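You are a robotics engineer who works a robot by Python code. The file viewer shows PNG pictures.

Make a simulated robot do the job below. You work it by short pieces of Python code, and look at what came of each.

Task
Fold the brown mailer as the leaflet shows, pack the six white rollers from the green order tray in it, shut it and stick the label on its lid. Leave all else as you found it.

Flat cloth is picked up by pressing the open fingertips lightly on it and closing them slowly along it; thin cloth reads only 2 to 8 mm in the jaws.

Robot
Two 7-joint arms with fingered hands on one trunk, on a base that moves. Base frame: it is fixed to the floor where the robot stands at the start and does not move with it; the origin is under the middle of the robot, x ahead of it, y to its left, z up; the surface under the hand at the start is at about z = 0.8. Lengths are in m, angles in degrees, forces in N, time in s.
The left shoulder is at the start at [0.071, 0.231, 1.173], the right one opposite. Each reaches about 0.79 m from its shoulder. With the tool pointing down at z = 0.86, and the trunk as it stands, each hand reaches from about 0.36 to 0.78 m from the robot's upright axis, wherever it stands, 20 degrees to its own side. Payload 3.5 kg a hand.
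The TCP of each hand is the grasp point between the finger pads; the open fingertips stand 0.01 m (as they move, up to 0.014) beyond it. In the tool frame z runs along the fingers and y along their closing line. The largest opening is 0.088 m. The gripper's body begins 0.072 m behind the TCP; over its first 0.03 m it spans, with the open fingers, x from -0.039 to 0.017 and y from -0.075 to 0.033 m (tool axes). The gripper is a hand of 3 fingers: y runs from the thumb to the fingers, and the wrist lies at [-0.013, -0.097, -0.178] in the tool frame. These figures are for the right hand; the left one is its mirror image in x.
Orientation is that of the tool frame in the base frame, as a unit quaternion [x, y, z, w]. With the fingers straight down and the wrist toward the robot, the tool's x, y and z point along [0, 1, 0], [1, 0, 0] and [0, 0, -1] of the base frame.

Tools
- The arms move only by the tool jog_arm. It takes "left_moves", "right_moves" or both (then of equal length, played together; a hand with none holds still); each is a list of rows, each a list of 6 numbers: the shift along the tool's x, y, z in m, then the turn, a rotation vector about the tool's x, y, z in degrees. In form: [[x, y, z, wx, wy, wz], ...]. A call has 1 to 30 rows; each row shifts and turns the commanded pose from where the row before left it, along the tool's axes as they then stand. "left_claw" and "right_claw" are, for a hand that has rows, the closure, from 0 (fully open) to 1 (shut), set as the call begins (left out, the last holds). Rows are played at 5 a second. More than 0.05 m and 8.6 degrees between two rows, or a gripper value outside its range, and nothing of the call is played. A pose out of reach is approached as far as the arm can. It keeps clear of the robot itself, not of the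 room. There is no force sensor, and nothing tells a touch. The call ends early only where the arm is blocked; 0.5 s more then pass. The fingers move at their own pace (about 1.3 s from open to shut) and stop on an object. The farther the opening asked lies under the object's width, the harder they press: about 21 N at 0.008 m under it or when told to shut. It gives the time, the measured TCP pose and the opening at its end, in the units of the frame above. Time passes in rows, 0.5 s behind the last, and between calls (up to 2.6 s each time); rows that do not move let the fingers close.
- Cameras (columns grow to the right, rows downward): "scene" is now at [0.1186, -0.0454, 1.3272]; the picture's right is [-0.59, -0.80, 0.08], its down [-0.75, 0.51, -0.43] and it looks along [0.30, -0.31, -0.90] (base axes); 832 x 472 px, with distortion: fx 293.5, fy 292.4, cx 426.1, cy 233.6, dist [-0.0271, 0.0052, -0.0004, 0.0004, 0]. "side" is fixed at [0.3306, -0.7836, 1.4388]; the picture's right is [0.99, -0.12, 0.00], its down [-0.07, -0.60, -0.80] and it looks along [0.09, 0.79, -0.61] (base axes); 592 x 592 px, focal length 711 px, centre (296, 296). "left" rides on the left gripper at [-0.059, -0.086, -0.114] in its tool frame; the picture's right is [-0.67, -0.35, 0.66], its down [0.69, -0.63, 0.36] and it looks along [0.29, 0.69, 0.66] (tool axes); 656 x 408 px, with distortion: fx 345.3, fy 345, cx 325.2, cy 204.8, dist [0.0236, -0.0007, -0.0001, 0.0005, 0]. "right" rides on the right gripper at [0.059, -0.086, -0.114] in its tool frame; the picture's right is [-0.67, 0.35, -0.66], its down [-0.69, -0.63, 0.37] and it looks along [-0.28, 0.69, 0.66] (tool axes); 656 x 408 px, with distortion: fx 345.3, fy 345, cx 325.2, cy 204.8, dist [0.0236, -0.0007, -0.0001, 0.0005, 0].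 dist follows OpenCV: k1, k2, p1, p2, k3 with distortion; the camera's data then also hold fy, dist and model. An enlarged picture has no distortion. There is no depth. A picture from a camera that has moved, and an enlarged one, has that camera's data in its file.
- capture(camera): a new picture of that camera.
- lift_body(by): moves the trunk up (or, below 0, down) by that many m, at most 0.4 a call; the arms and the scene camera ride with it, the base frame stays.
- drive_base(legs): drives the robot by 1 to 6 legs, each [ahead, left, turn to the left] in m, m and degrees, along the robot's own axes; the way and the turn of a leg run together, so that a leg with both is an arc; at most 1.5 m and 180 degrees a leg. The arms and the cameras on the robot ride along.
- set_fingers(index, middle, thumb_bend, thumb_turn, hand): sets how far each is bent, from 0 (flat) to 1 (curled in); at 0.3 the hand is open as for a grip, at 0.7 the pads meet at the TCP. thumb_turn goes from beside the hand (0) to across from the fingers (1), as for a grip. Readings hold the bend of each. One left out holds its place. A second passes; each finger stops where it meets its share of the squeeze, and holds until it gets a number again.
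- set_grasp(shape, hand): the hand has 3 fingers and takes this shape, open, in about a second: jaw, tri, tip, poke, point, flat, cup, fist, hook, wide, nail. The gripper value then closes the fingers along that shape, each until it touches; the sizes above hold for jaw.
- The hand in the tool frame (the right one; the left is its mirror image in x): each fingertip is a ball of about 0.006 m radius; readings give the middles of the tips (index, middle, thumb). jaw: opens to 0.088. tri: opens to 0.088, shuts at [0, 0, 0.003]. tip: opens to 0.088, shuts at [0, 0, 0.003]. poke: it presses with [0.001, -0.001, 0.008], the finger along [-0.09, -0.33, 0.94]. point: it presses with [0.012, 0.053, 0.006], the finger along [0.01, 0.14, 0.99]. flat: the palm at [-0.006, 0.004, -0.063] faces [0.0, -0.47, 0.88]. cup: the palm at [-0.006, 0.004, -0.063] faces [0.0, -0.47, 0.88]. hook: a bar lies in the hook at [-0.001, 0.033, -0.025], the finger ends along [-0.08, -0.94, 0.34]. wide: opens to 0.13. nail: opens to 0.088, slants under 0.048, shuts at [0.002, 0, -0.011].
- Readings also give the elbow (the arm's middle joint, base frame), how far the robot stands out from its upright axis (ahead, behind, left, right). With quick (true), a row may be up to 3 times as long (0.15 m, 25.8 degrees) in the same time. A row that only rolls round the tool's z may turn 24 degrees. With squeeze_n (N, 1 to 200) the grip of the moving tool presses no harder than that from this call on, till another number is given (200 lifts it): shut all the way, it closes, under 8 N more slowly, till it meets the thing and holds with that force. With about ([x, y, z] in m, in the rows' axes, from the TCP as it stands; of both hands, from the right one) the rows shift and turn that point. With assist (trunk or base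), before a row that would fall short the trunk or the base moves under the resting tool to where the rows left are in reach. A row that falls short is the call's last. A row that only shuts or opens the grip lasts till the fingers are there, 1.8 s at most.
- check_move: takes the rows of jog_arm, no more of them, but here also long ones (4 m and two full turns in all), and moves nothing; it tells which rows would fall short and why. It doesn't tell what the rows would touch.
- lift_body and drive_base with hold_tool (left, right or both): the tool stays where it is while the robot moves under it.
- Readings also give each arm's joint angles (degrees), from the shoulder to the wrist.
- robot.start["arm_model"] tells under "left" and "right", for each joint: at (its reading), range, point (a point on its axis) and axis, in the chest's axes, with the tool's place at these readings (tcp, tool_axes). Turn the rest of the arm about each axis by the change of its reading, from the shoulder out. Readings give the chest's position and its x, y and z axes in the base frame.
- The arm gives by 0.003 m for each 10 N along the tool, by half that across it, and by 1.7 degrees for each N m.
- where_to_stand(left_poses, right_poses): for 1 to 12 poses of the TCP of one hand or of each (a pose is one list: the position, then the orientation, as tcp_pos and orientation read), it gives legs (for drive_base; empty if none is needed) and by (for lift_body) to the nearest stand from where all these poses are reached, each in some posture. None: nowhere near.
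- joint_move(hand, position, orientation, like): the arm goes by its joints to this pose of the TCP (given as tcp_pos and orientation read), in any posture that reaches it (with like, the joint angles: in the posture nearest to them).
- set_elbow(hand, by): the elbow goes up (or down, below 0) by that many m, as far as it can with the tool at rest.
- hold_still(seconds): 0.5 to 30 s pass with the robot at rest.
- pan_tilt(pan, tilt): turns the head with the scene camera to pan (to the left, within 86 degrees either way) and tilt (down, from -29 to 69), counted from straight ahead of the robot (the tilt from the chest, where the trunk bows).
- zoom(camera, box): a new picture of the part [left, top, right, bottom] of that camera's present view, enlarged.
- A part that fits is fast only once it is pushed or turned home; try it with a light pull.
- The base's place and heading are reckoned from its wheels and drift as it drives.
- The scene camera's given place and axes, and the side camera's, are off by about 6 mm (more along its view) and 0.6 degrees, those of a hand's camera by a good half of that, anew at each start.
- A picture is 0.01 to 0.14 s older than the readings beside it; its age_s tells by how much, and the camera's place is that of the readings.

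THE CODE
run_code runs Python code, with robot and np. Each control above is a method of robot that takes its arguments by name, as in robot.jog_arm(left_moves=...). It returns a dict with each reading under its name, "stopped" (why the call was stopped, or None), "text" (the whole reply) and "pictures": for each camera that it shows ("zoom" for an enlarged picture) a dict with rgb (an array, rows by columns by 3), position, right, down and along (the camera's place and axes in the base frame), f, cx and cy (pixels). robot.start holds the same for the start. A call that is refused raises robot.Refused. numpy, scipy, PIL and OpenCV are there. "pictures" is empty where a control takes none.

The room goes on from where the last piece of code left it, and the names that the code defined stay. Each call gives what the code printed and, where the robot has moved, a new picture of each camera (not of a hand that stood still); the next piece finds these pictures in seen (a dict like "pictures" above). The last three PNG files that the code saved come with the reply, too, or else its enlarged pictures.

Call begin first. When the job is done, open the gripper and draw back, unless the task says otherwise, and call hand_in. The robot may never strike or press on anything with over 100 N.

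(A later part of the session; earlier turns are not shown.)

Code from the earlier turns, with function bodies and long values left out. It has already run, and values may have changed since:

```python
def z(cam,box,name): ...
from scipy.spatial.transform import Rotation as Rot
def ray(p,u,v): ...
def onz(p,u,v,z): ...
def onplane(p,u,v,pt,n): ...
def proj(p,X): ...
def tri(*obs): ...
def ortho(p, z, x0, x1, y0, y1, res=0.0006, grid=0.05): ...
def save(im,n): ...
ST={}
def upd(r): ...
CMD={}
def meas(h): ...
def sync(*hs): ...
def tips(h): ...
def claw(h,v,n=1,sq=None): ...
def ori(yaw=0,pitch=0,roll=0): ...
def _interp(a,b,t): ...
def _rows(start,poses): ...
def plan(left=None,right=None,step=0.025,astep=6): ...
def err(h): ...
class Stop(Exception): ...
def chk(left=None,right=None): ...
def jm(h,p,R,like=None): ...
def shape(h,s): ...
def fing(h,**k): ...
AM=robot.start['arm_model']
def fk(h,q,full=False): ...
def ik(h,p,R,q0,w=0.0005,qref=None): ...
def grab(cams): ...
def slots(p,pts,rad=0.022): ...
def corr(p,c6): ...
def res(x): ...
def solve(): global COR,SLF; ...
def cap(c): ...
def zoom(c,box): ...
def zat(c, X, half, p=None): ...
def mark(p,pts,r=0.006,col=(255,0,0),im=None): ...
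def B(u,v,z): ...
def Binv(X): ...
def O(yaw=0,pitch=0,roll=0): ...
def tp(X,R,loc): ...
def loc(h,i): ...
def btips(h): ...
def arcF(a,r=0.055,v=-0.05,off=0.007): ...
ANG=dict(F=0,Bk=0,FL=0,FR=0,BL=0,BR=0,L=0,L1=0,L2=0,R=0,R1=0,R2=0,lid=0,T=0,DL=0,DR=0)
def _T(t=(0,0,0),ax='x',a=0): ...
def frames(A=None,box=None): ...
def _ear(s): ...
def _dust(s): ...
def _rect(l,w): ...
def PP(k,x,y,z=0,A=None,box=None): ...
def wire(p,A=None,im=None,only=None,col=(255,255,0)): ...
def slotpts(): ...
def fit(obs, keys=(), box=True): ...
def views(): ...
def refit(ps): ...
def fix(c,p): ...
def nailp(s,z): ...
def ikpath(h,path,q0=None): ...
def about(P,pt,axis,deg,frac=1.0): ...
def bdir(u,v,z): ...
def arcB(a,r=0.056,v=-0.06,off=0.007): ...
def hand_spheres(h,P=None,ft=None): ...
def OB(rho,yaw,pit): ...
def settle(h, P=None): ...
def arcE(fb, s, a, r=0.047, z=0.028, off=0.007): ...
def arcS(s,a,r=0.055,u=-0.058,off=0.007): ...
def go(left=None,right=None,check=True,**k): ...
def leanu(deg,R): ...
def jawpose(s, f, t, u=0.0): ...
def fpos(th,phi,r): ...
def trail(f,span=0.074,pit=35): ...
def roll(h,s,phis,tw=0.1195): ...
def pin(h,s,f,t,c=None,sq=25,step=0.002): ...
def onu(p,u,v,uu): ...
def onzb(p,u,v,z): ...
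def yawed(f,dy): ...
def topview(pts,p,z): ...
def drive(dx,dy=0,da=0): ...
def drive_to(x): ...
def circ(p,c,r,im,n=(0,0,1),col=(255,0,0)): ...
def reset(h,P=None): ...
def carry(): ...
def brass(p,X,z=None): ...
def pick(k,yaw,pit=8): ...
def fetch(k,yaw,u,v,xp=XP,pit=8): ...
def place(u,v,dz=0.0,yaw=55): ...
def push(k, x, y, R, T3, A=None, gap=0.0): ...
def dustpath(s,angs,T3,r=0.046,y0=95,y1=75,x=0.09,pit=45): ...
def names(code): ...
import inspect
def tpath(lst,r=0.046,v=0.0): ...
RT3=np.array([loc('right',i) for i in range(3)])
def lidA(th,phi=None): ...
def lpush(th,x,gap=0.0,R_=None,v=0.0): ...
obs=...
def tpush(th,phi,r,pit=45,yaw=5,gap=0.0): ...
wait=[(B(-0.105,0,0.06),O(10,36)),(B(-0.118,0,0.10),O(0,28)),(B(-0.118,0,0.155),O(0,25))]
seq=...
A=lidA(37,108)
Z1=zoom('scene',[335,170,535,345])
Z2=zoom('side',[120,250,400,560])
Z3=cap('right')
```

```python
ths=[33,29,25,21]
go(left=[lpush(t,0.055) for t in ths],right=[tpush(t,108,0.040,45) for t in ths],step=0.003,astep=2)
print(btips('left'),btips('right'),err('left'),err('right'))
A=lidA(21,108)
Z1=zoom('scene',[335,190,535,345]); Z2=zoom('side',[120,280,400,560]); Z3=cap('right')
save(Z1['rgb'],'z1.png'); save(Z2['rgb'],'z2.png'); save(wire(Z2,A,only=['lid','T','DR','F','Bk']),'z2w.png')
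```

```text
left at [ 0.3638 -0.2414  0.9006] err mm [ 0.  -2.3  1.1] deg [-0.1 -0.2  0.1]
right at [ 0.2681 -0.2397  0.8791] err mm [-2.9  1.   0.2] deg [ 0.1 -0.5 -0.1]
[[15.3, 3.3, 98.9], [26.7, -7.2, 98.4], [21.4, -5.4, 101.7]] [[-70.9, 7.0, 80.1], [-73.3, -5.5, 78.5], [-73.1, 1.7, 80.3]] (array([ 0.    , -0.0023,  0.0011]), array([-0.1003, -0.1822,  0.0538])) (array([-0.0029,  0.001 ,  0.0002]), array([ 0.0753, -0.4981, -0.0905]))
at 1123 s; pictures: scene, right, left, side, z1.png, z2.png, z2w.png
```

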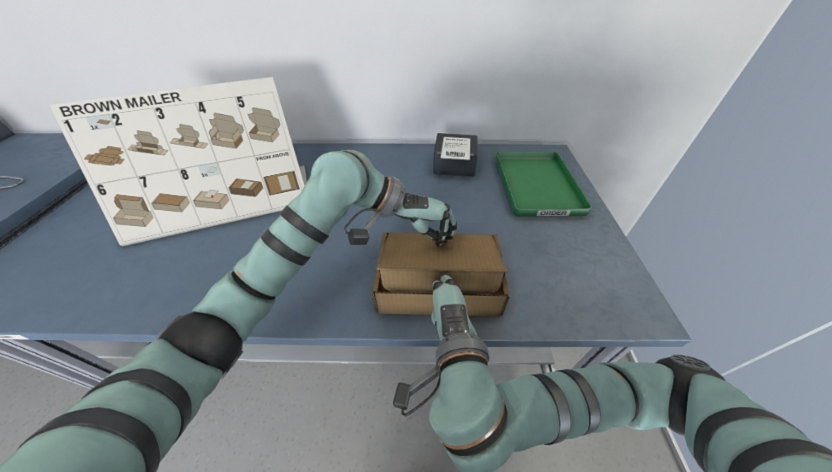

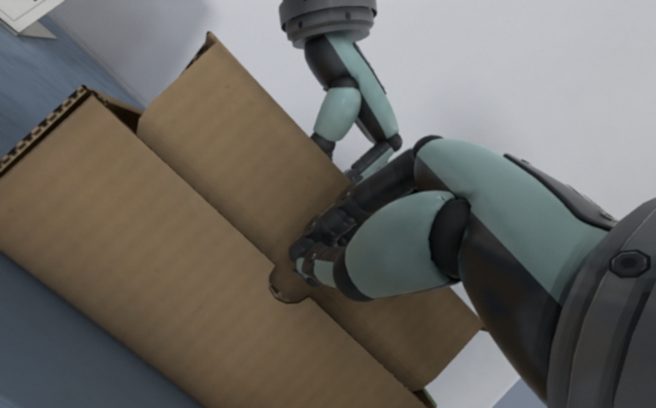

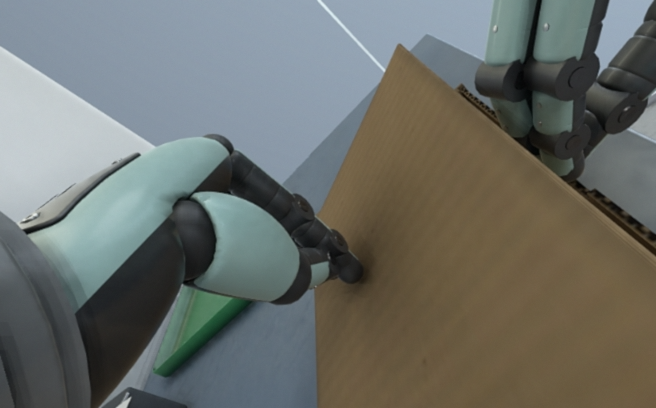

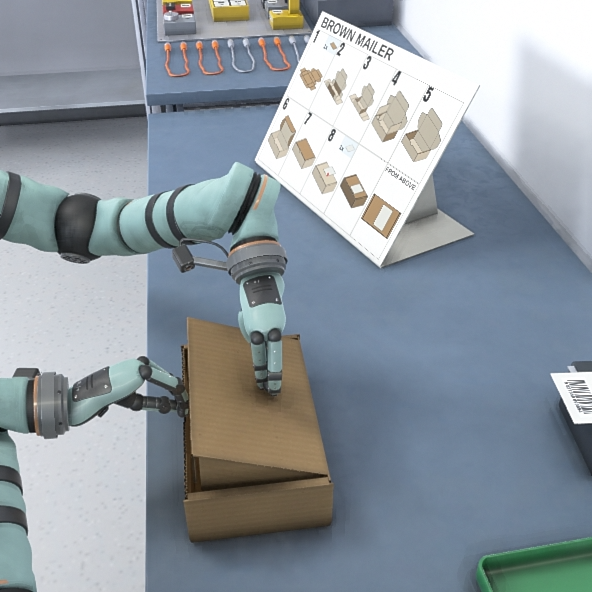

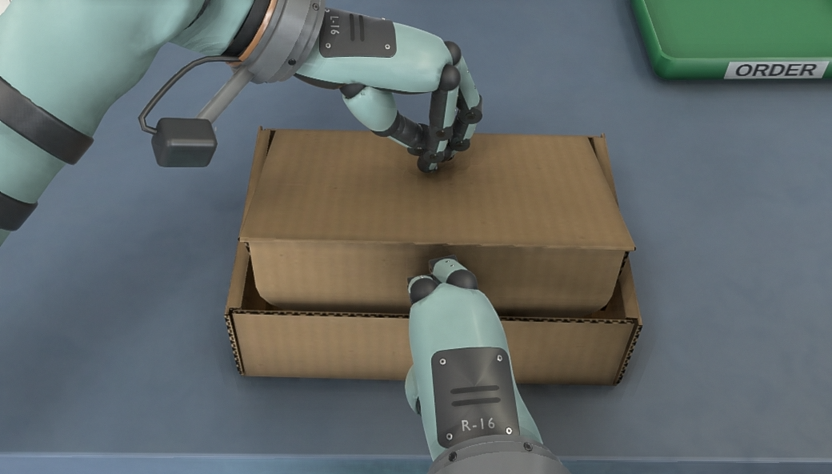

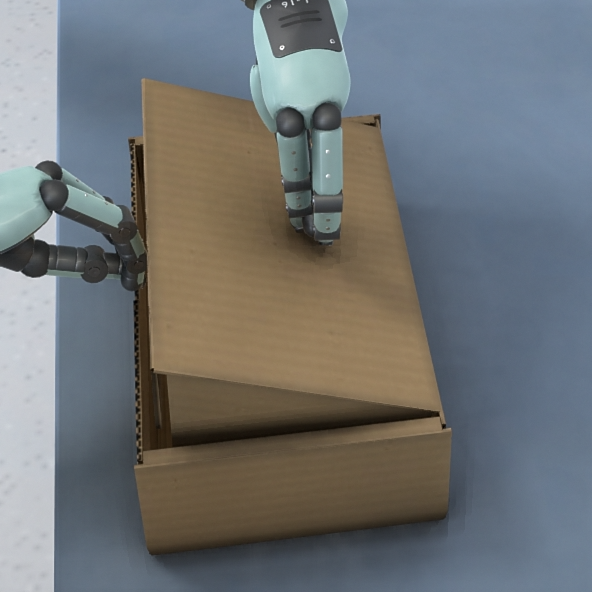

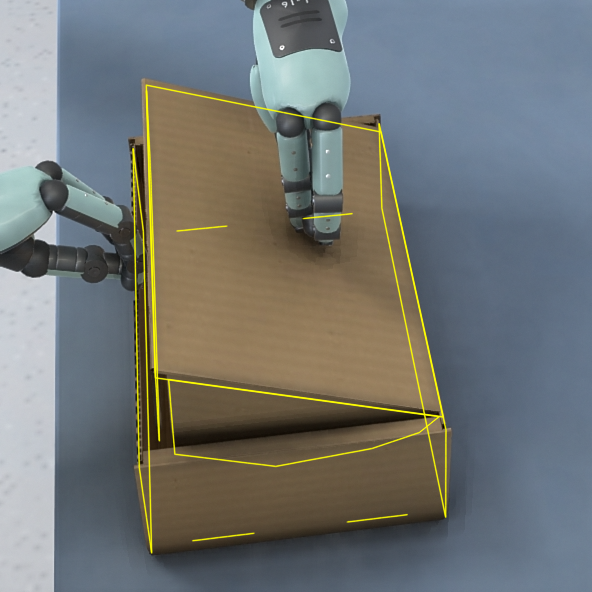

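```python
Xr,Rr=CMD['right']
go(right=(Xr+np.array([-0.012,0,0.001]),Rr),step=0.003)
go(right=(Xr+np.array([-0.03,0,0.01]),O(5,38)),step=0.008,astep=3)
go(left=[lpush(t,0.055) for t in [17,13,9]],step=0.002,astep=2)
print(btips('left'),btips('right'),err('left'),err('right'))
A=lidA(9,96)
Z1=zoom('scene',[335,190,535,345]); Z2=zoom('side',[120,280,400,560]); Z3=cap('right')
save(Z1['rgb'],'z1.png'); save(Z2['rgb'],'z2.png'); save(wire(Z2,A,only=['lid','T','DR','F','Bk']),'z2w.png')
```

```text
right at [ 0.2578 -0.2409  0.8783] err mm [-1.2 -0.2 -1.6] deg [ 0.1 -0.2 -0.1]
right at [ 0.2407 -0.2408  0.8874] err mm [-0.3 -0.1 -1.5] deg [ 0.1 -0.3  0.1]
left at [ 0.3584 -0.2416  0.8908] err mm [-0.  -2.4  3.2] deg [-0.1 -0.2  0.1]
[[9.9, 3.2, 89.1], [21.3, -7.3, 88.6], [16.0, -5.5, 91.9]] [[-98.4, 6.4, 87.6], [-100.9, -6.2, 86.5], [-100.5, 1.1, 88.1]] (array([-0.    , -0.0024,  0.0032]), array([-0.1003, -0.1822,  0.0538])) (array([-0.0004, -0.0001, -0.0016]), array([ 0.066 , -0.4579,  0.1996]))
at 1128 s; pictures: scene, right, left, side, z1.png, z2.png, z2w.png
```

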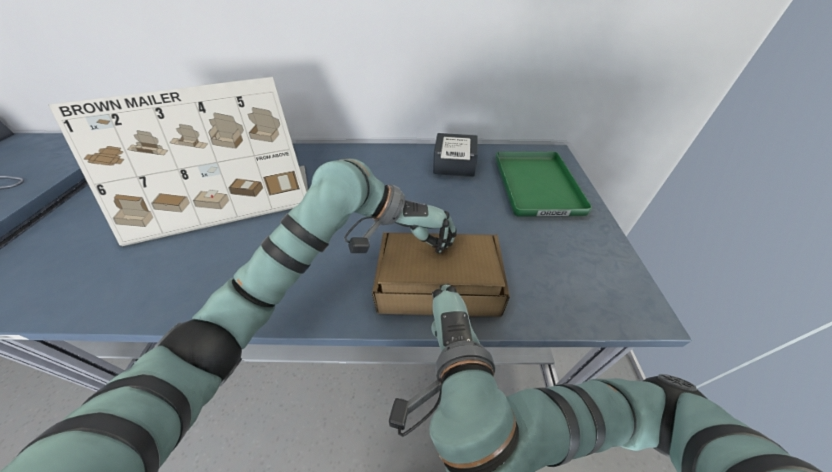

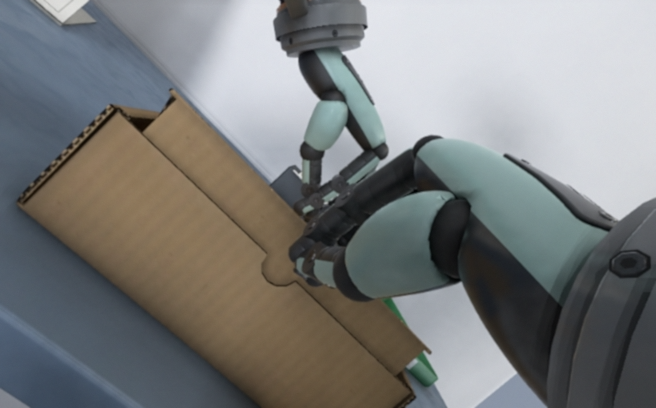

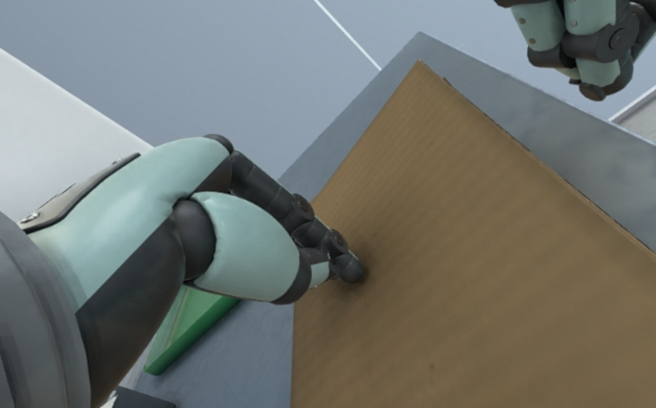

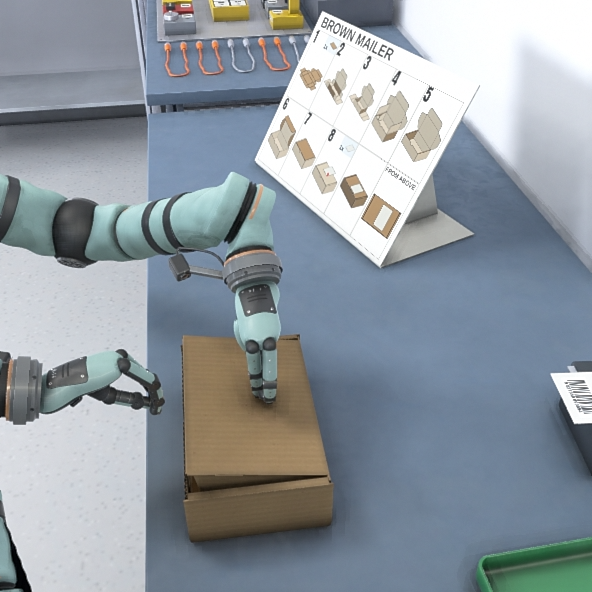

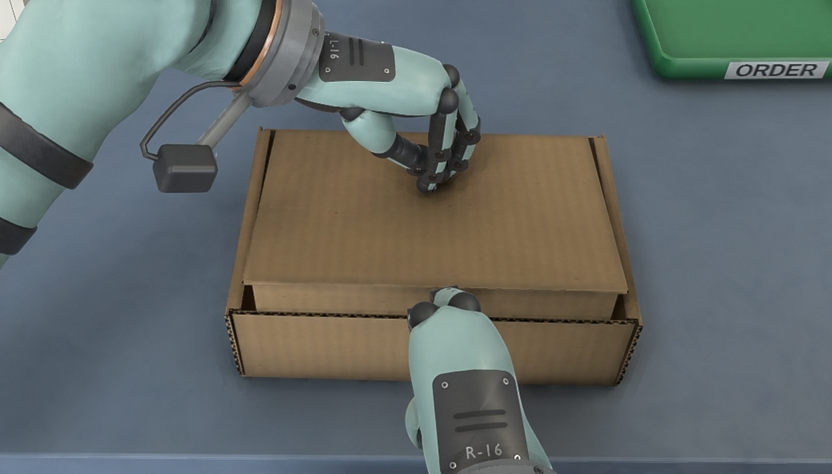

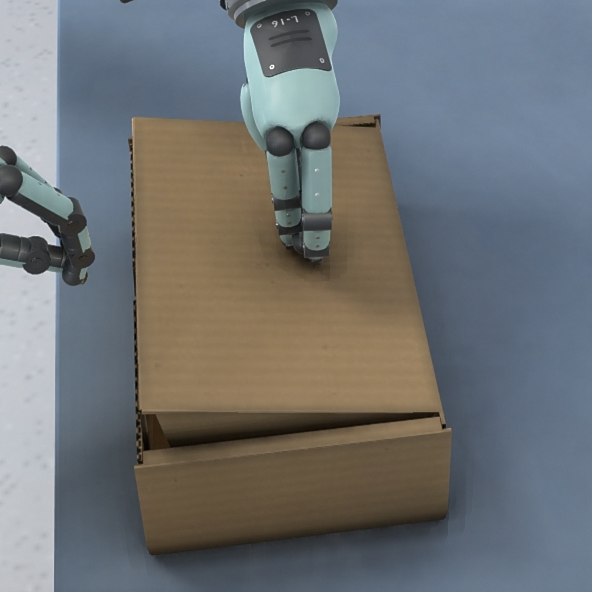

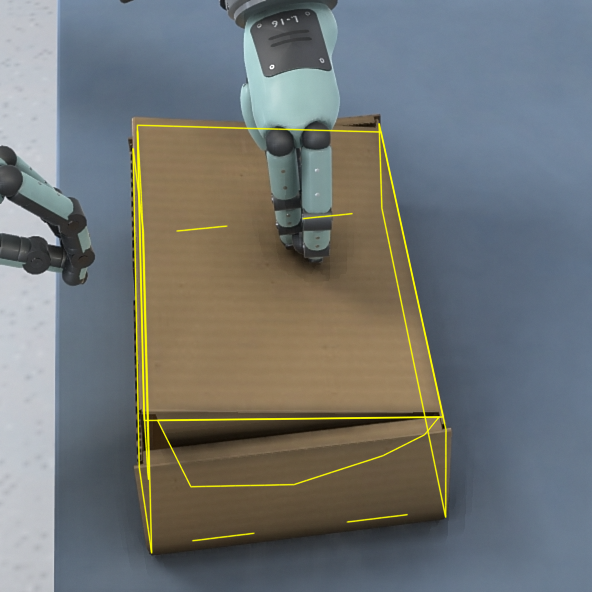

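```python
def rlid(th,x,gap=0.0,v=0.0,R_=None):
    return push('lid',x,v,R_ if R_ is not None else O(5,22),RT3,lidA(th),gap)
wr=[(B(-0.095,0,0.125),O(5,28)),rlid(10.5,0.122,0.018),rlid(10.5,0.122,0.002)]
go(right=wr,step=0.01,astep=3)
go(right=[rlid(8,0.122),rlid(5,0.122)],step=0.003)
print(err('right'),err('left'))
Xl,Rl=CMD['left']
go(left=(Xl+np.array([0,0,0.03]),Rl),step=0.01)
go(right=[rlid(2.5,0.122),rlid(0,0.122)],step=0.002)
print(btips('right'),err('right'))
Z1=zoom('scene',[335,190,535,345]); Z2=zoom('side',[120,280,400,560])
save(Z1['rgb'],'z1.png'); save(Z2['rgb'],'z2.png')
```

```text
right at [ 0.2942 -0.2392  0.9017] err mm [1.2 1.1 0.1] deg [ 0.2 -0.4 -0.2]
right at [ 0.2911 -0.2403  0.8882] err mm [0.8 0.  0.1] deg [ 0.1 -0.4 -0.2]
(array([0.0008, 0.    , 0.0001]), array([ 0.0663, -0.3777, -0.1948])) (array([-0.0005, -0.0028, -0.    ]), array([-0.1003, -0.1822,  0.0538]))
left at [ 0.3576 -0.2404  0.9178] err mm [-0.8 -1.2  0.2] deg [-0.1 -0.2  0.1]
right at [ 0.2885 -0.2404  0.8784] err mm [-0.6 -0.   1. ] deg [ 0.1 -0.4 -0.2]
[[-58.2, 5.3, 77.1], [-61.7, -7.8, 77.9], [-42.9, 2.1, 88.8]] (array([-0.0006, -0.    ,  0.001 ]), array([ 0.0663, -0.3777, -0.1948]))
at 1136 s; pictures: scene, right, left, side, z1.png, z2.png
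```

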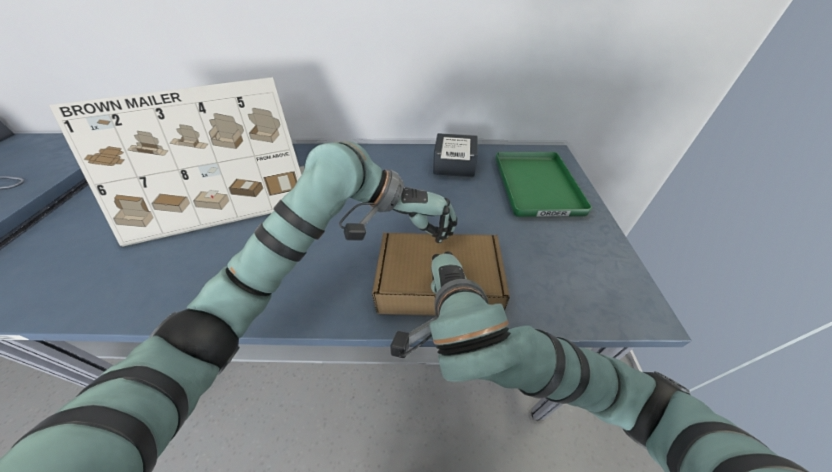

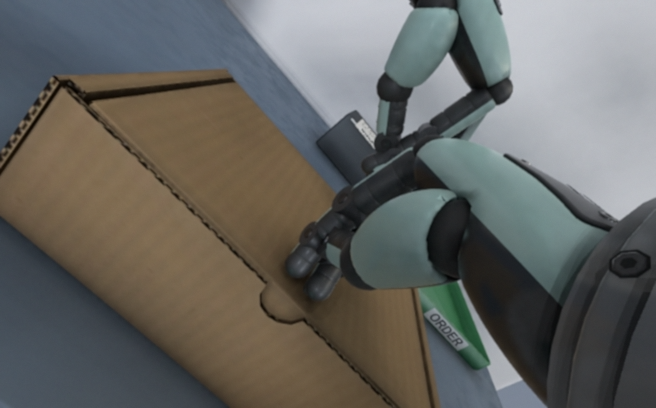

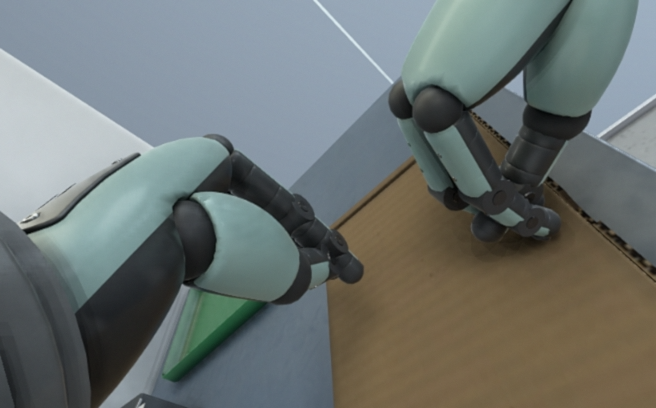

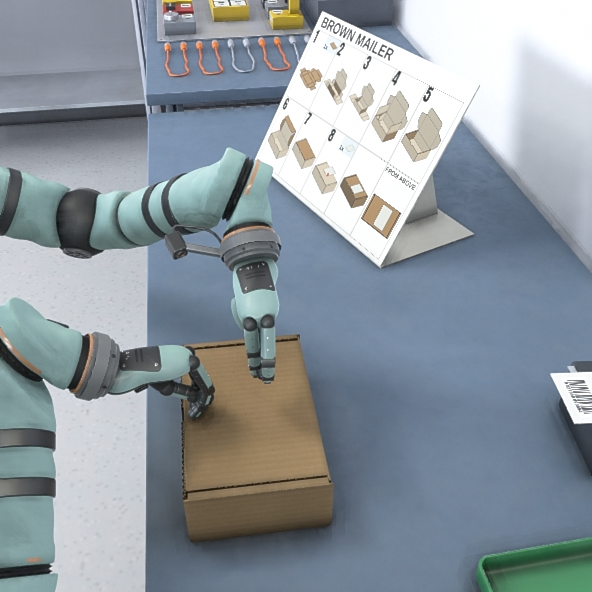

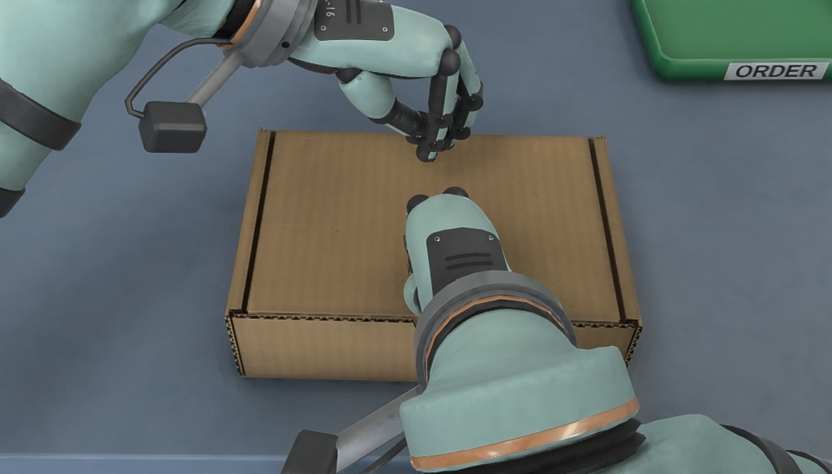

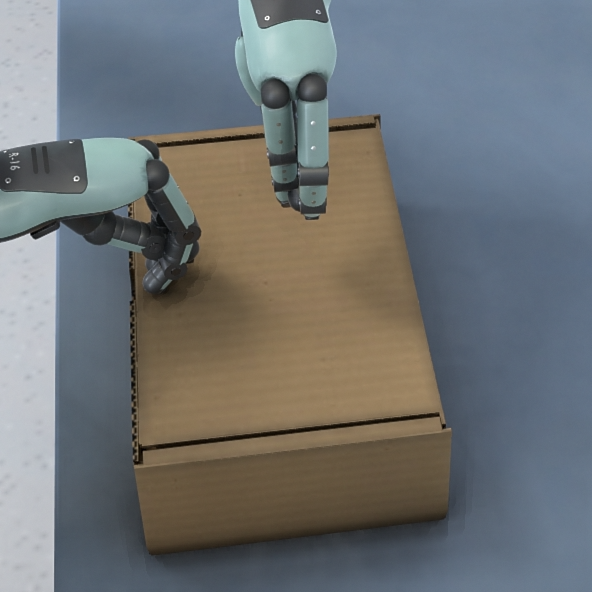

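```python
Xr,Rr=CMD['right']
go(right=(Xr+np.array([0,0,-0.0025]),Rr),step=0.0015)
print(btips('right'),err('right'))
Z2=zoom('side',[150,420,350,560]); save(Z2['rgb'],'z0.png')
go(right=(Xr+np.array([0,0,0.012]),Rr),step=0.003)
go(right=(Xr+np.array([0,0,0.06]),Rr),step=0.015)
claw('right',0.3)
go(left=(B(0.0,0.20,0.16),O(-60,20)),step=0.025,astep=5)
wr=[(B(-0.02,-0.12,0.16),O(15,15)),(B(0.0,-0.24,0.16),O(30,15))]
print(chk(right=wr)); go(right=wr,step=0.025,astep=5)
upd(robot.hold_still(seconds=4))
Z1=zoom('scene',[350,215,530,330]); Z2=zoom('side',[150,420,350,560])
save(Z1['rgb'],'z1.png'); save(Z2['rgb'],'z2.png')
```

```text
right at [ 0.2882 -0.2404  0.8743] err mm [-0.9 -0.  -0.6] deg [ 0.1 -0.4 -0.2]
[[-58.5, 5.3, 73.0], [-62.0, -7.8, 73.8], [-43.2, 2.1, 84.7]] (array([-0.0009, -0.    , -0.0006]), array([ 0.0663, -0.3777, -0.1948]))
right at [ 0.288  -0.2396  0.8896] err mm [-1.1  0.8  0.2] deg [ 0.1 -0.4 -0.2]
right at [ 0.2882 -0.2409  0.9354] err mm [-0.9 -0.5 -2. ] deg [ 0.1 -0.3 -0.2]
left at [ 0.3397 -0.0394  0.9593] err mm [-1.   0.4 -0.7] deg [-0.2 -0.1 -0.3]
every row is in reach
right fingertips at the last pose, as now bent (base frame): [[0.375, -0.458, 0.965], [0.384, -0.47, 0.966], [0.317, -0.498, 0.947]]
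right at [ 0.3471 -0.4812  0.9586] err mm [-0.5 -1.4 -1.4] deg [ 0.2 -0.2 -0.2]
at 1150 s; pictures: scene, right, left, side, z0.png, z1.png, z2.png
```

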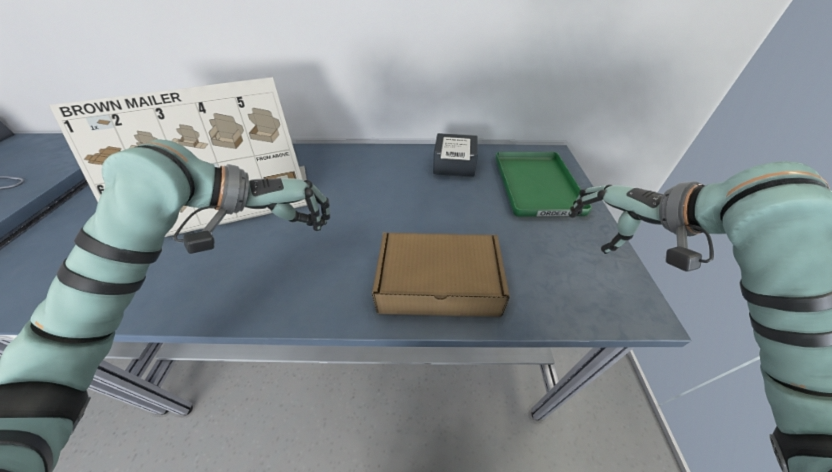

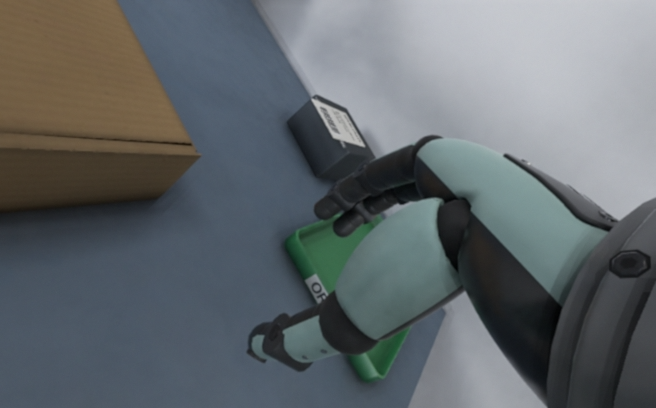

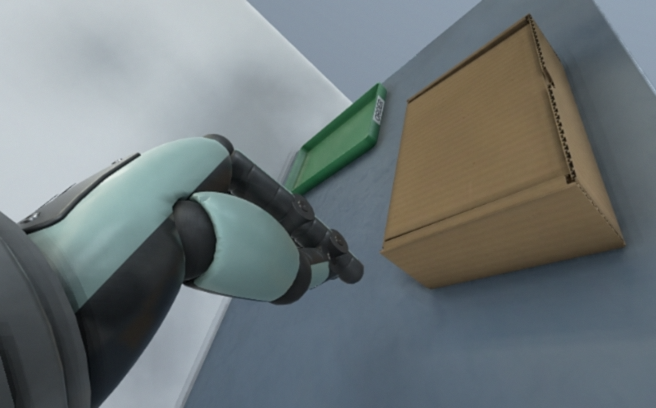

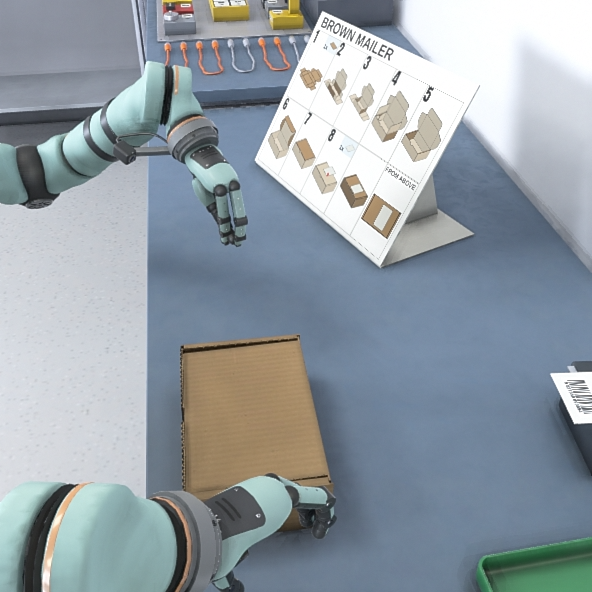

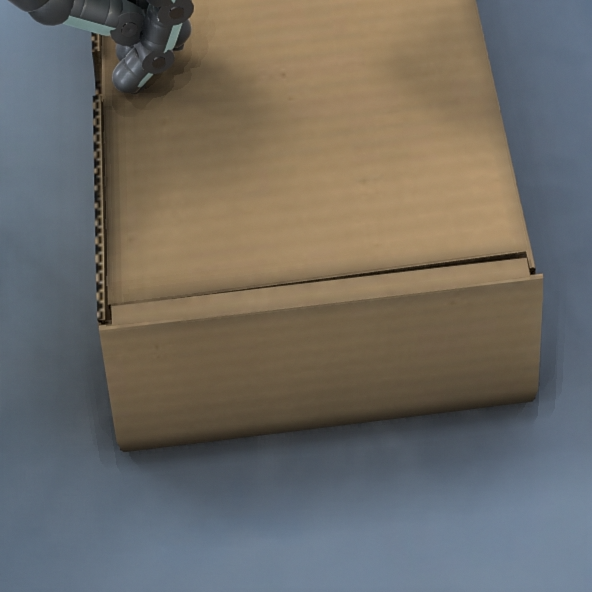

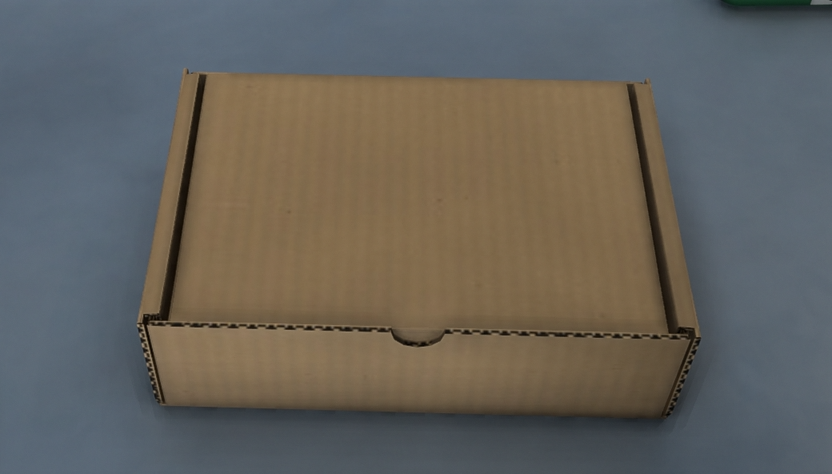

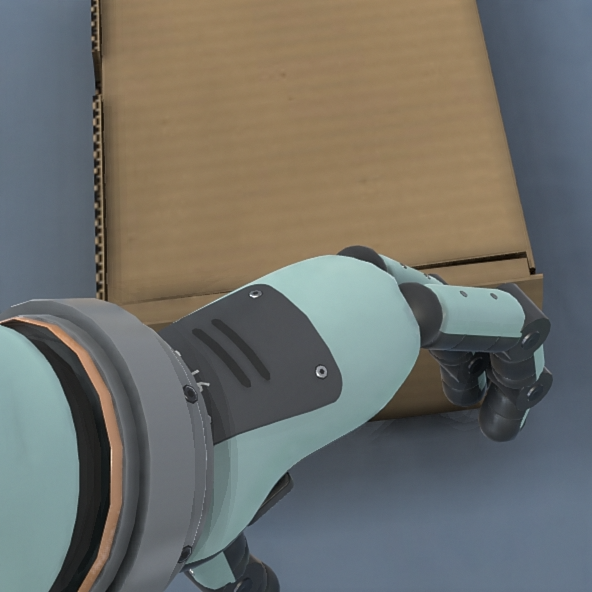

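```python
Za=zoom('scene',[420,122,490,184]); Zb=zoom('side',[500,345,592,485]); Zc=zoom('side',[300,135,440,265])
save(Za['rgb'],'za.png'); save(Zb['rgb'],'zb.png'); save(Zc['rgb'],'zc.png')
```

```text
at 1150 s; pictures: za.png, zb.png, zc.png
```

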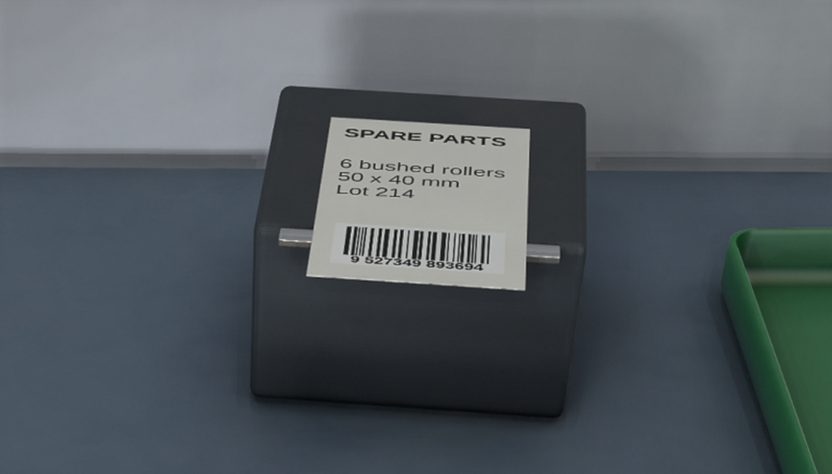

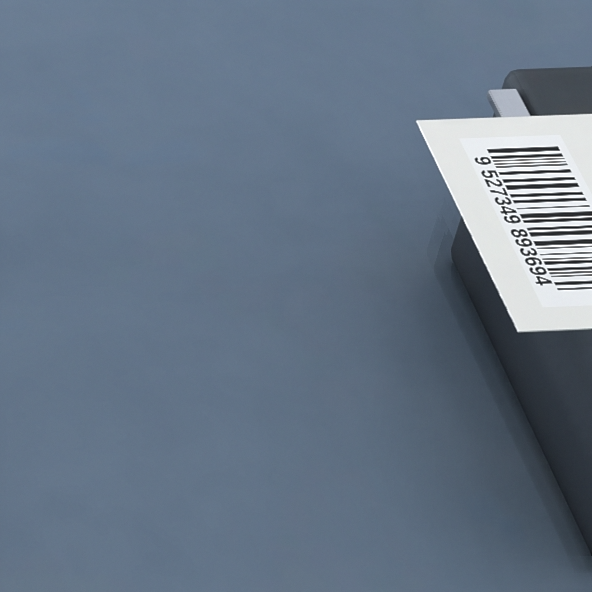

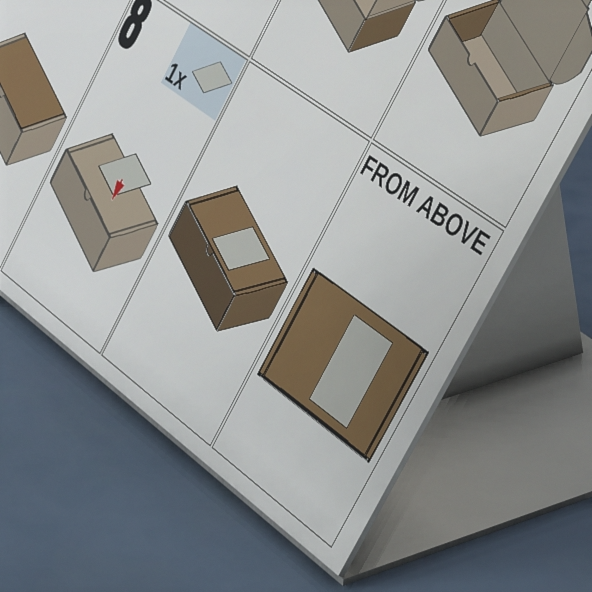

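```python
import cv2
Lnl=tri((Za,306,275),(Zb,416,120)); Lnr=tri((Za,525,290),(Zb,517,331)); print(Lnl,Lnr)
bl=tri((Za,279,230),(Zb,488,90)); print('bar',bl)
Zd=zoom('side',[352,187,412,247]); save(Zd['rgb'],'zd.png')
Ze=zoom('side',[332,165,392,225]); save(Ze['rgb'],'ze.png')
```

```text
(array([ 0.685 , -0.2383,  0.8793]), [0.0015, 0.0015]) (array([ 0.6793, -0.3136,  0.879 ]), [0.0017, 0.0017])
bar (array([ 0.7095, -0.2292,  0.8807]), [0.0, 0.0])
at 1150 s; pictures: zd.png, ze.png
```

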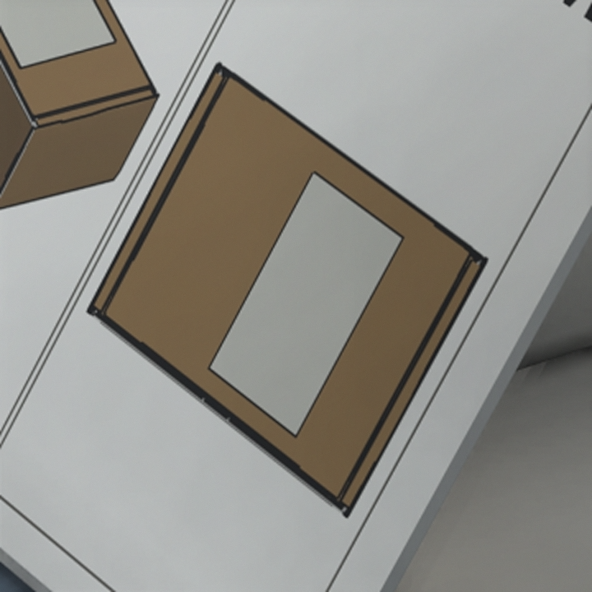

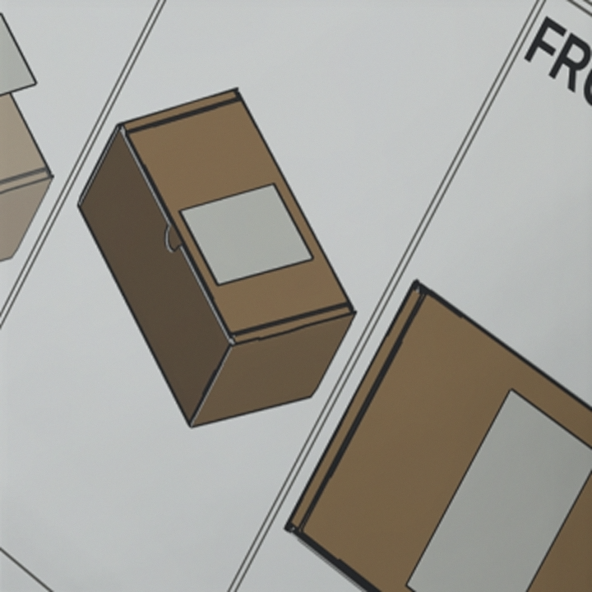

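```python
src=np.float32([[219,63],[488,260],[347,517],[87,312]]); dst=np.float32([[.072,.1125],[.072,-.1125],[-.072,-.1125],[-.072,.1125]])
H=cv2.getPerspectiveTransform(src,dst)
lc_=cv2.perspectiveTransform(np.float32([[[314,172],[403,238],[296,436],[209,368]]]),H)[0]
print(np.round(lc_,4),lc_.mean(0))
print('notch',cv2.perspectiveTransform(np.float32([[[203,400],[228,419]]]),H)[0])
for uv in [(331,117),(529,128),(306,275),(525,290),(279,230),(559,247),(282,86),(585,103)]:
    print(uv,np.round(onz(Za,uv[0],uv[1],0.880),4))
for uv in [(251,396),(563,417)]:
    print(uv,np.round(onz(Za,uv[0],uv[1],0.80),4))
```

```text
[[ 0.056   0.018 ]
 [ 0.0559 -0.0563]
 [-0.0557 -0.0567]
 [-0.0557  0.0178]] [ 0.0001 -0.0193]
notch [[-0.0706  0.0109]
 [-0.0703 -0.0105]]
(331, 117) [ 0.7943 -0.2477  0.88  ]
(529, 128) [ 0.789  -0.3226  0.88  ]
(306, 275) [ 0.6813 -0.2389  0.88  ]
(525, 290) [ 0.6749 -0.3139  0.88  ]
(279, 230) [ 0.7108 -0.2292  0.88  ]
(559, 247) [ 0.7035 -0.3276  0.88  ]
(282, 86) [ 0.8184 -0.2287  0.88  ]
(585, 103) [ 0.8096 -0.3454  0.88  ]
(251, 396) [ 0.7255 -0.2204  0.8   ]
(563, 417) [ 0.7166 -0.3395  0.8   ]
at 1150 s; pictures: none, as the robot has not moved
```

```python
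def FL(yaw,down=0.0):
    # thumb on top, fingers beneath; tool z forward, tilted down by `down`
    M=np.array([[0,-1,0],[0,0,-1],[1,0,0.]]).T
    return Rot.from_euler('z',yaw,degrees=True)*Rot.from_euler('y',down,degrees=True)*Rot.from_matrix(M)
def pose(X,R): return [float(x) for x in list(X)+list(R.as_quat())]
Gp=np.array([0.692,-0.277,0.88])
for h in ['right','left']:
    r=robot.where_to_stand(**{h+'_poses':[pose(Gp,FL(-4.4)),pose(Gp+[-0.06,0,0],FL(-4.4)),pose(Gp+[-0.1,0,0.06],FL(-4.4))]}); print(h,r['text'])
    r=robot.where_to_stand(**{h+'_poses':[pose(B(-0.044,-0.019,0.088),FL(0.9,30)),pose(B(-0.044,-0.019,0.14),FL(0.9,10)),pose(B(-0.09,-0.019,0.088),FL(0.9,30))]}); print(h,r['text'])
print(ST['right_joint angles'],ST["right joints allow a turn about the tool's z of"],ST['left_joint angles'],ST["left joints allow a turn about the tool's z of"])
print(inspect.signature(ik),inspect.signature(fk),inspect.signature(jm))
```

```text
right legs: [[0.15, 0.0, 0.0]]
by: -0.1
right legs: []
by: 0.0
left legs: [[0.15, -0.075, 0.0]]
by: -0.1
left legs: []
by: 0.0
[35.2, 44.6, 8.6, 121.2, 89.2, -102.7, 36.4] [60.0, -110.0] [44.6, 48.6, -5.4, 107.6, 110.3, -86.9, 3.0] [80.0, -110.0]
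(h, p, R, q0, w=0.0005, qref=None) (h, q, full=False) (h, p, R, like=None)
at 1150 s; pictures: scene, side
```

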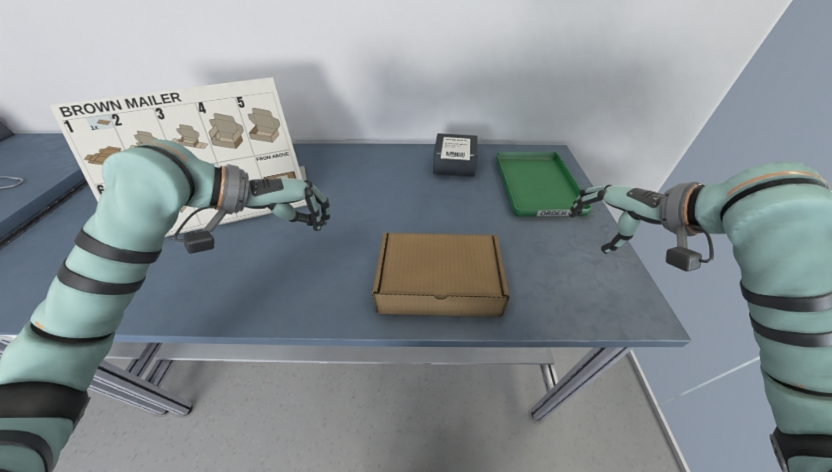

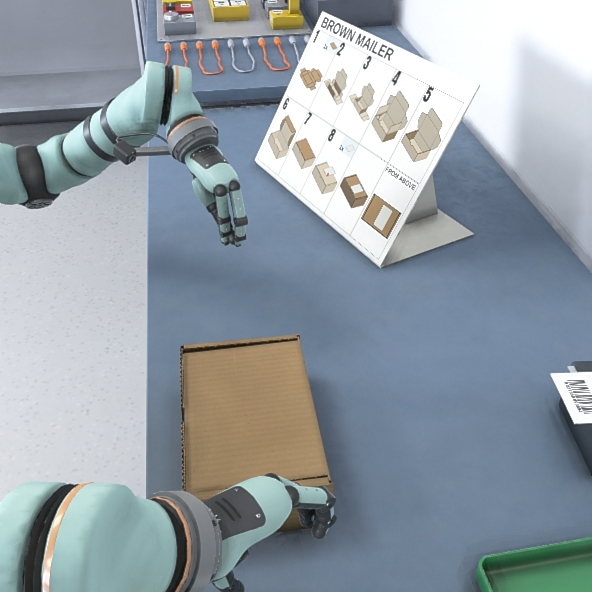

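```python
rng=np.random.default_rng(0)
lim=np.array(AM['right']['range'])
q=np.array(ST['right_joint angles'])
o=fk('right',q,True); print(type(o),len(o),[type(a) for a in o]); print(o)
o=ik('right',*CMD['right'],q); print(o)
```

```text
<class 'tuple'> 3 [<class 'numpy.ndarray'>, <class 'scipy.spatial.transform._rotation.Rotation'>, <class 'numpy.ndarray'>]
(array([ 0.3458, -0.4778,  0.9616]), Rotation.from_matrix(array([[-0.5106,  0.8292,  0.2274],
                            [ 0.8598,  0.4927,  0.134 ],
                            [-0.0009,  0.2639, -0.9645]])), array([[-0.1098, -0.4073,  1.088 ],
       [-0.0952, -0.4731,  1.0891],
       [-0.0583, -0.5309,  1.0305],
       [ 0.0535, -0.6632,  0.9069],
       [ 0.1263, -0.6401,  0.9649],
       [ 0.2315, -0.5602,  1.1075],
       [ 0.269 , -0.538 ,  1.0739]]))
(array([  35.2977,   44.6123,    8.6374,  120.4225,   89.4938, -102.6672,   35.6636]), np.float64(1.3981164466340092e-06))
at 1150 s; pictures: none, as the robot has not moved
```

```python
def sols(h,X,R,n=40):
    L_=np.array(AM[h]['range']); out=[]
    for i in range(n):
        q0=L_[:,0]+(L_[:,1]-L_[:,0])*(0.1+0.8*rng.random(7))
        q,c=ik(h,X,R,q0)
        p,Rm,pts=fk(h,q,True)
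        if np.linalg.norm(p-X)<0.003 and (Rm.inv()*R).magnitude()<0.02:
            out.append((q,pts,np.min(np.minimum(q-L_[:,0],L_[:,1]-q))))
    return sorted(out,key=lambda o:-o[2])
for nm,X_,R_,off in [('disp',Gp,FL(-4.4),np.array([0.15,0,-0.1])),('lid',B(-0.044,-0.019,0.088),FL(0.9,30),np.zeros(3))]:
    print(nm)
    for q,pts,m in sols('right',X_-off,R_)[:14]:
        print(np.round(q),'elbow',np.round(pts[3]+off,3),'w',np.round(pts[5]+off,3),round(m))
```

```text
disp
[ 99.  33. -80.  76.  64. -82. -74.] elbow [ 0.368 -0.495  1.008] w [ 0.516 -0.251  0.977] 56
[ 94.  32. -71.  75.  60. -86. -77.] elbow [ 0.367 -0.496  0.984] w [ 0.516 -0.251  0.977] 55
[ 88.  29. -61.  75.  55. -91. -81.] elbow [ 0.363 -0.493  0.953] w [ 0.516 -0.251  0.977] 52
[ 76.  19. -38.  75.  40. -98. -95.] elbow [ 0.346 -0.465  0.887] w [ 0.516 -0.251  0.977] 42
[ 74.  16. -33.  75.  36. -99. -98.] elbow [ 0.34  -0.454  0.875] w [ 0.516 -0.251  0.977] 39
[  73.   13.  -29.   75.   33.  -99. -101.] elbow [ 0.336 -0.446  0.867] w [ 0.516 -0.251  0.977] 36
[  71.   10.  -24.   74.   29.  -99. -105.] elbow [ 0.329 -0.434  0.857] w [ 0.516 -0.251  0.977] 33
[ 122.   30. -118.   75. -134.   58.   85.] elbow [ 0.353 -0.449  1.106] w [ 0.516 -0.251  0.977] 29
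[ 123.   29. -121.   75. -132.   56.   87.] elbow [ 0.35  -0.443  1.112] w [ 0.516 -0.251  0.977] 26
[ 68.  -1.  -9.  74. 135.  97.   3.] elbow [ 0.307 -0.39   0.836] w [ 0.516 -0.251  0.977] 22
[ 68. -12.   6.  74. 125.  92.  -5.] elbow [ 0.286 -0.347  0.833] w [ 0.516 -0.251  0.977] 11
[ 77.  20. -40.  75. 162.  98.  27.] elbow [ 0.348 -0.468  0.892] w [ 0.516 -0.251  0.977] 2
[  71.  -23.   23.   74.  -16.  -83. -144.] elbow [ 0.265 -0.302  0.846] w [ 0.516 -0.251  0.977] 0
[ 78.  21. -42.  75. 164.  98.  29.] elbow [ 0.35  -0.472  0.898] w [ 0.516 -0.251  0.977] 0
lid
[ 122.   38. -109.  117. -125.   71.   91.] elbow [ 0.197 -0.488  1.22 ] w [ 0.194 -0.248  1.061] 27
[ 119.   39. -106.  117. -127.   75.   89.] elbow [ 0.2   -0.495  1.209] w [ 0.194 -0.248  1.061] 27
[ 118.   39. -105.  117. -128.   76.   88.] elbow [ 0.202 -0.497  1.205] w [ 0.194 -0.248  1.061] 27
[ 115.   40. -102.  117. -131.   80.   86.] elbow [ 0.205 -0.504  1.192] w [ 0.194 -0.248  1.061] 27
[ 108.   40.  -93.  117. -137.   89.   80.] elbow [ 0.21  -0.518  1.159] w [ 0.194 -0.248  1.061] 27
[ 107.   41.  -93.  117. -137.   89.   79.] elbow [ 0.21  -0.519  1.157] w [ 0.194 -0.248  1.061] 27
[ 133.   33. -121.  116.   94.  -56.  -51.] elbow [ 0.177 -0.451  1.264] w [ 0.194 -0.249  1.061] 26
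[ 135.   31. -123.  116.   94.  -53.  -51.] elbow [ 0.171 -0.441  1.272] w [ 0.194 -0.249  1.061] 24
[ 104.   41.  -90.  117. -140.   93.   77.] elbow [ 0.211 -0.523  1.143] w [ 0.194 -0.248  1.061] 24
[ 103.   41.  -88.  117. -142.   95.   75.] elbow [ 0.212 -0.525  1.136] w [ 0.194 -0.248  1.061] 22
[ 140.   27. -129.  116.   94.  -45.  -52.] elbow [ 0.157 -0.418  1.29 ] w [ 0.194 -0.249  1.061] 18
[  96.   40.  -81.  117. -148.  103.   69.] elbow [ 0.212 -0.532  1.104] w [ 0.194 -0.248  1.061] 16
[  93.   39.  -78.  117. -151.  107.   66.] elbow [ 0.211 -0.534  1.091] w [ 0.194 -0.248  1.061] 13
[  65.   24.  -48.  116.  104. -153.  -37.] elbow [ 0.17  -0.508  0.941] w [ 0.194 -0.249  1.061] 11
at 1150 s; pictures: none, as the robot has not moved
```

```python
Xr,Rr=CMD['right']
go(left=(B(-0.04,0.24,0.22),O(-40,10)),right=(np.array([0.38,-0.44,1.04]),Rr),step=0.025,astep=5)
Xh=np.array([0.45,-0.33,1.0]); Rh=FL(-4.4,5)
q,c=ik('right',Xh,Rh,np.array([95,38,-78,105,85,-100,-55.])); print(np.round(q),c)
jm('right',Xh,Rh,like=[float(a) for a in q])
print(ST['right_joint angles'],ST['right_elbow'],ST['left_elbow'],err('right'))
```

```text
left at [ 0.2995 -0.0002  1.021 ] err mm [-0.6  0.3  1. ] deg [-0.1 -0.4  0. ]
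right at [ 0.38   -0.4409  1.0395] err mm [ 0.  -0.9 -0.5] deg [ 0.  -0.1 -0.3]
[ 97.  50. -76. 106.  76. -99. -62.] 1.88469900229048e-05
right jm [97.7, 50.0, -75.2, 106.0, 77.0, -99.5, -61.8] [0.1944, -0.5804, 1.1301] (array([-0.001 ,  0.0008,  0.0005]), array([-0.1217,  0.2228,  0.1044]))
[97.7, 50.0, -75.2, 106.0, 77.0, -99.5, -61.8] [0.1944, -0.5804, 1.1301] [0.0348, 0.2587, 1.0209] (array([-0.001 ,  0.0008,  0.0005]), array([-0.1217,  0.2228,  0.1044]))
at 1154 s; pictures: scene, right, left, side
```

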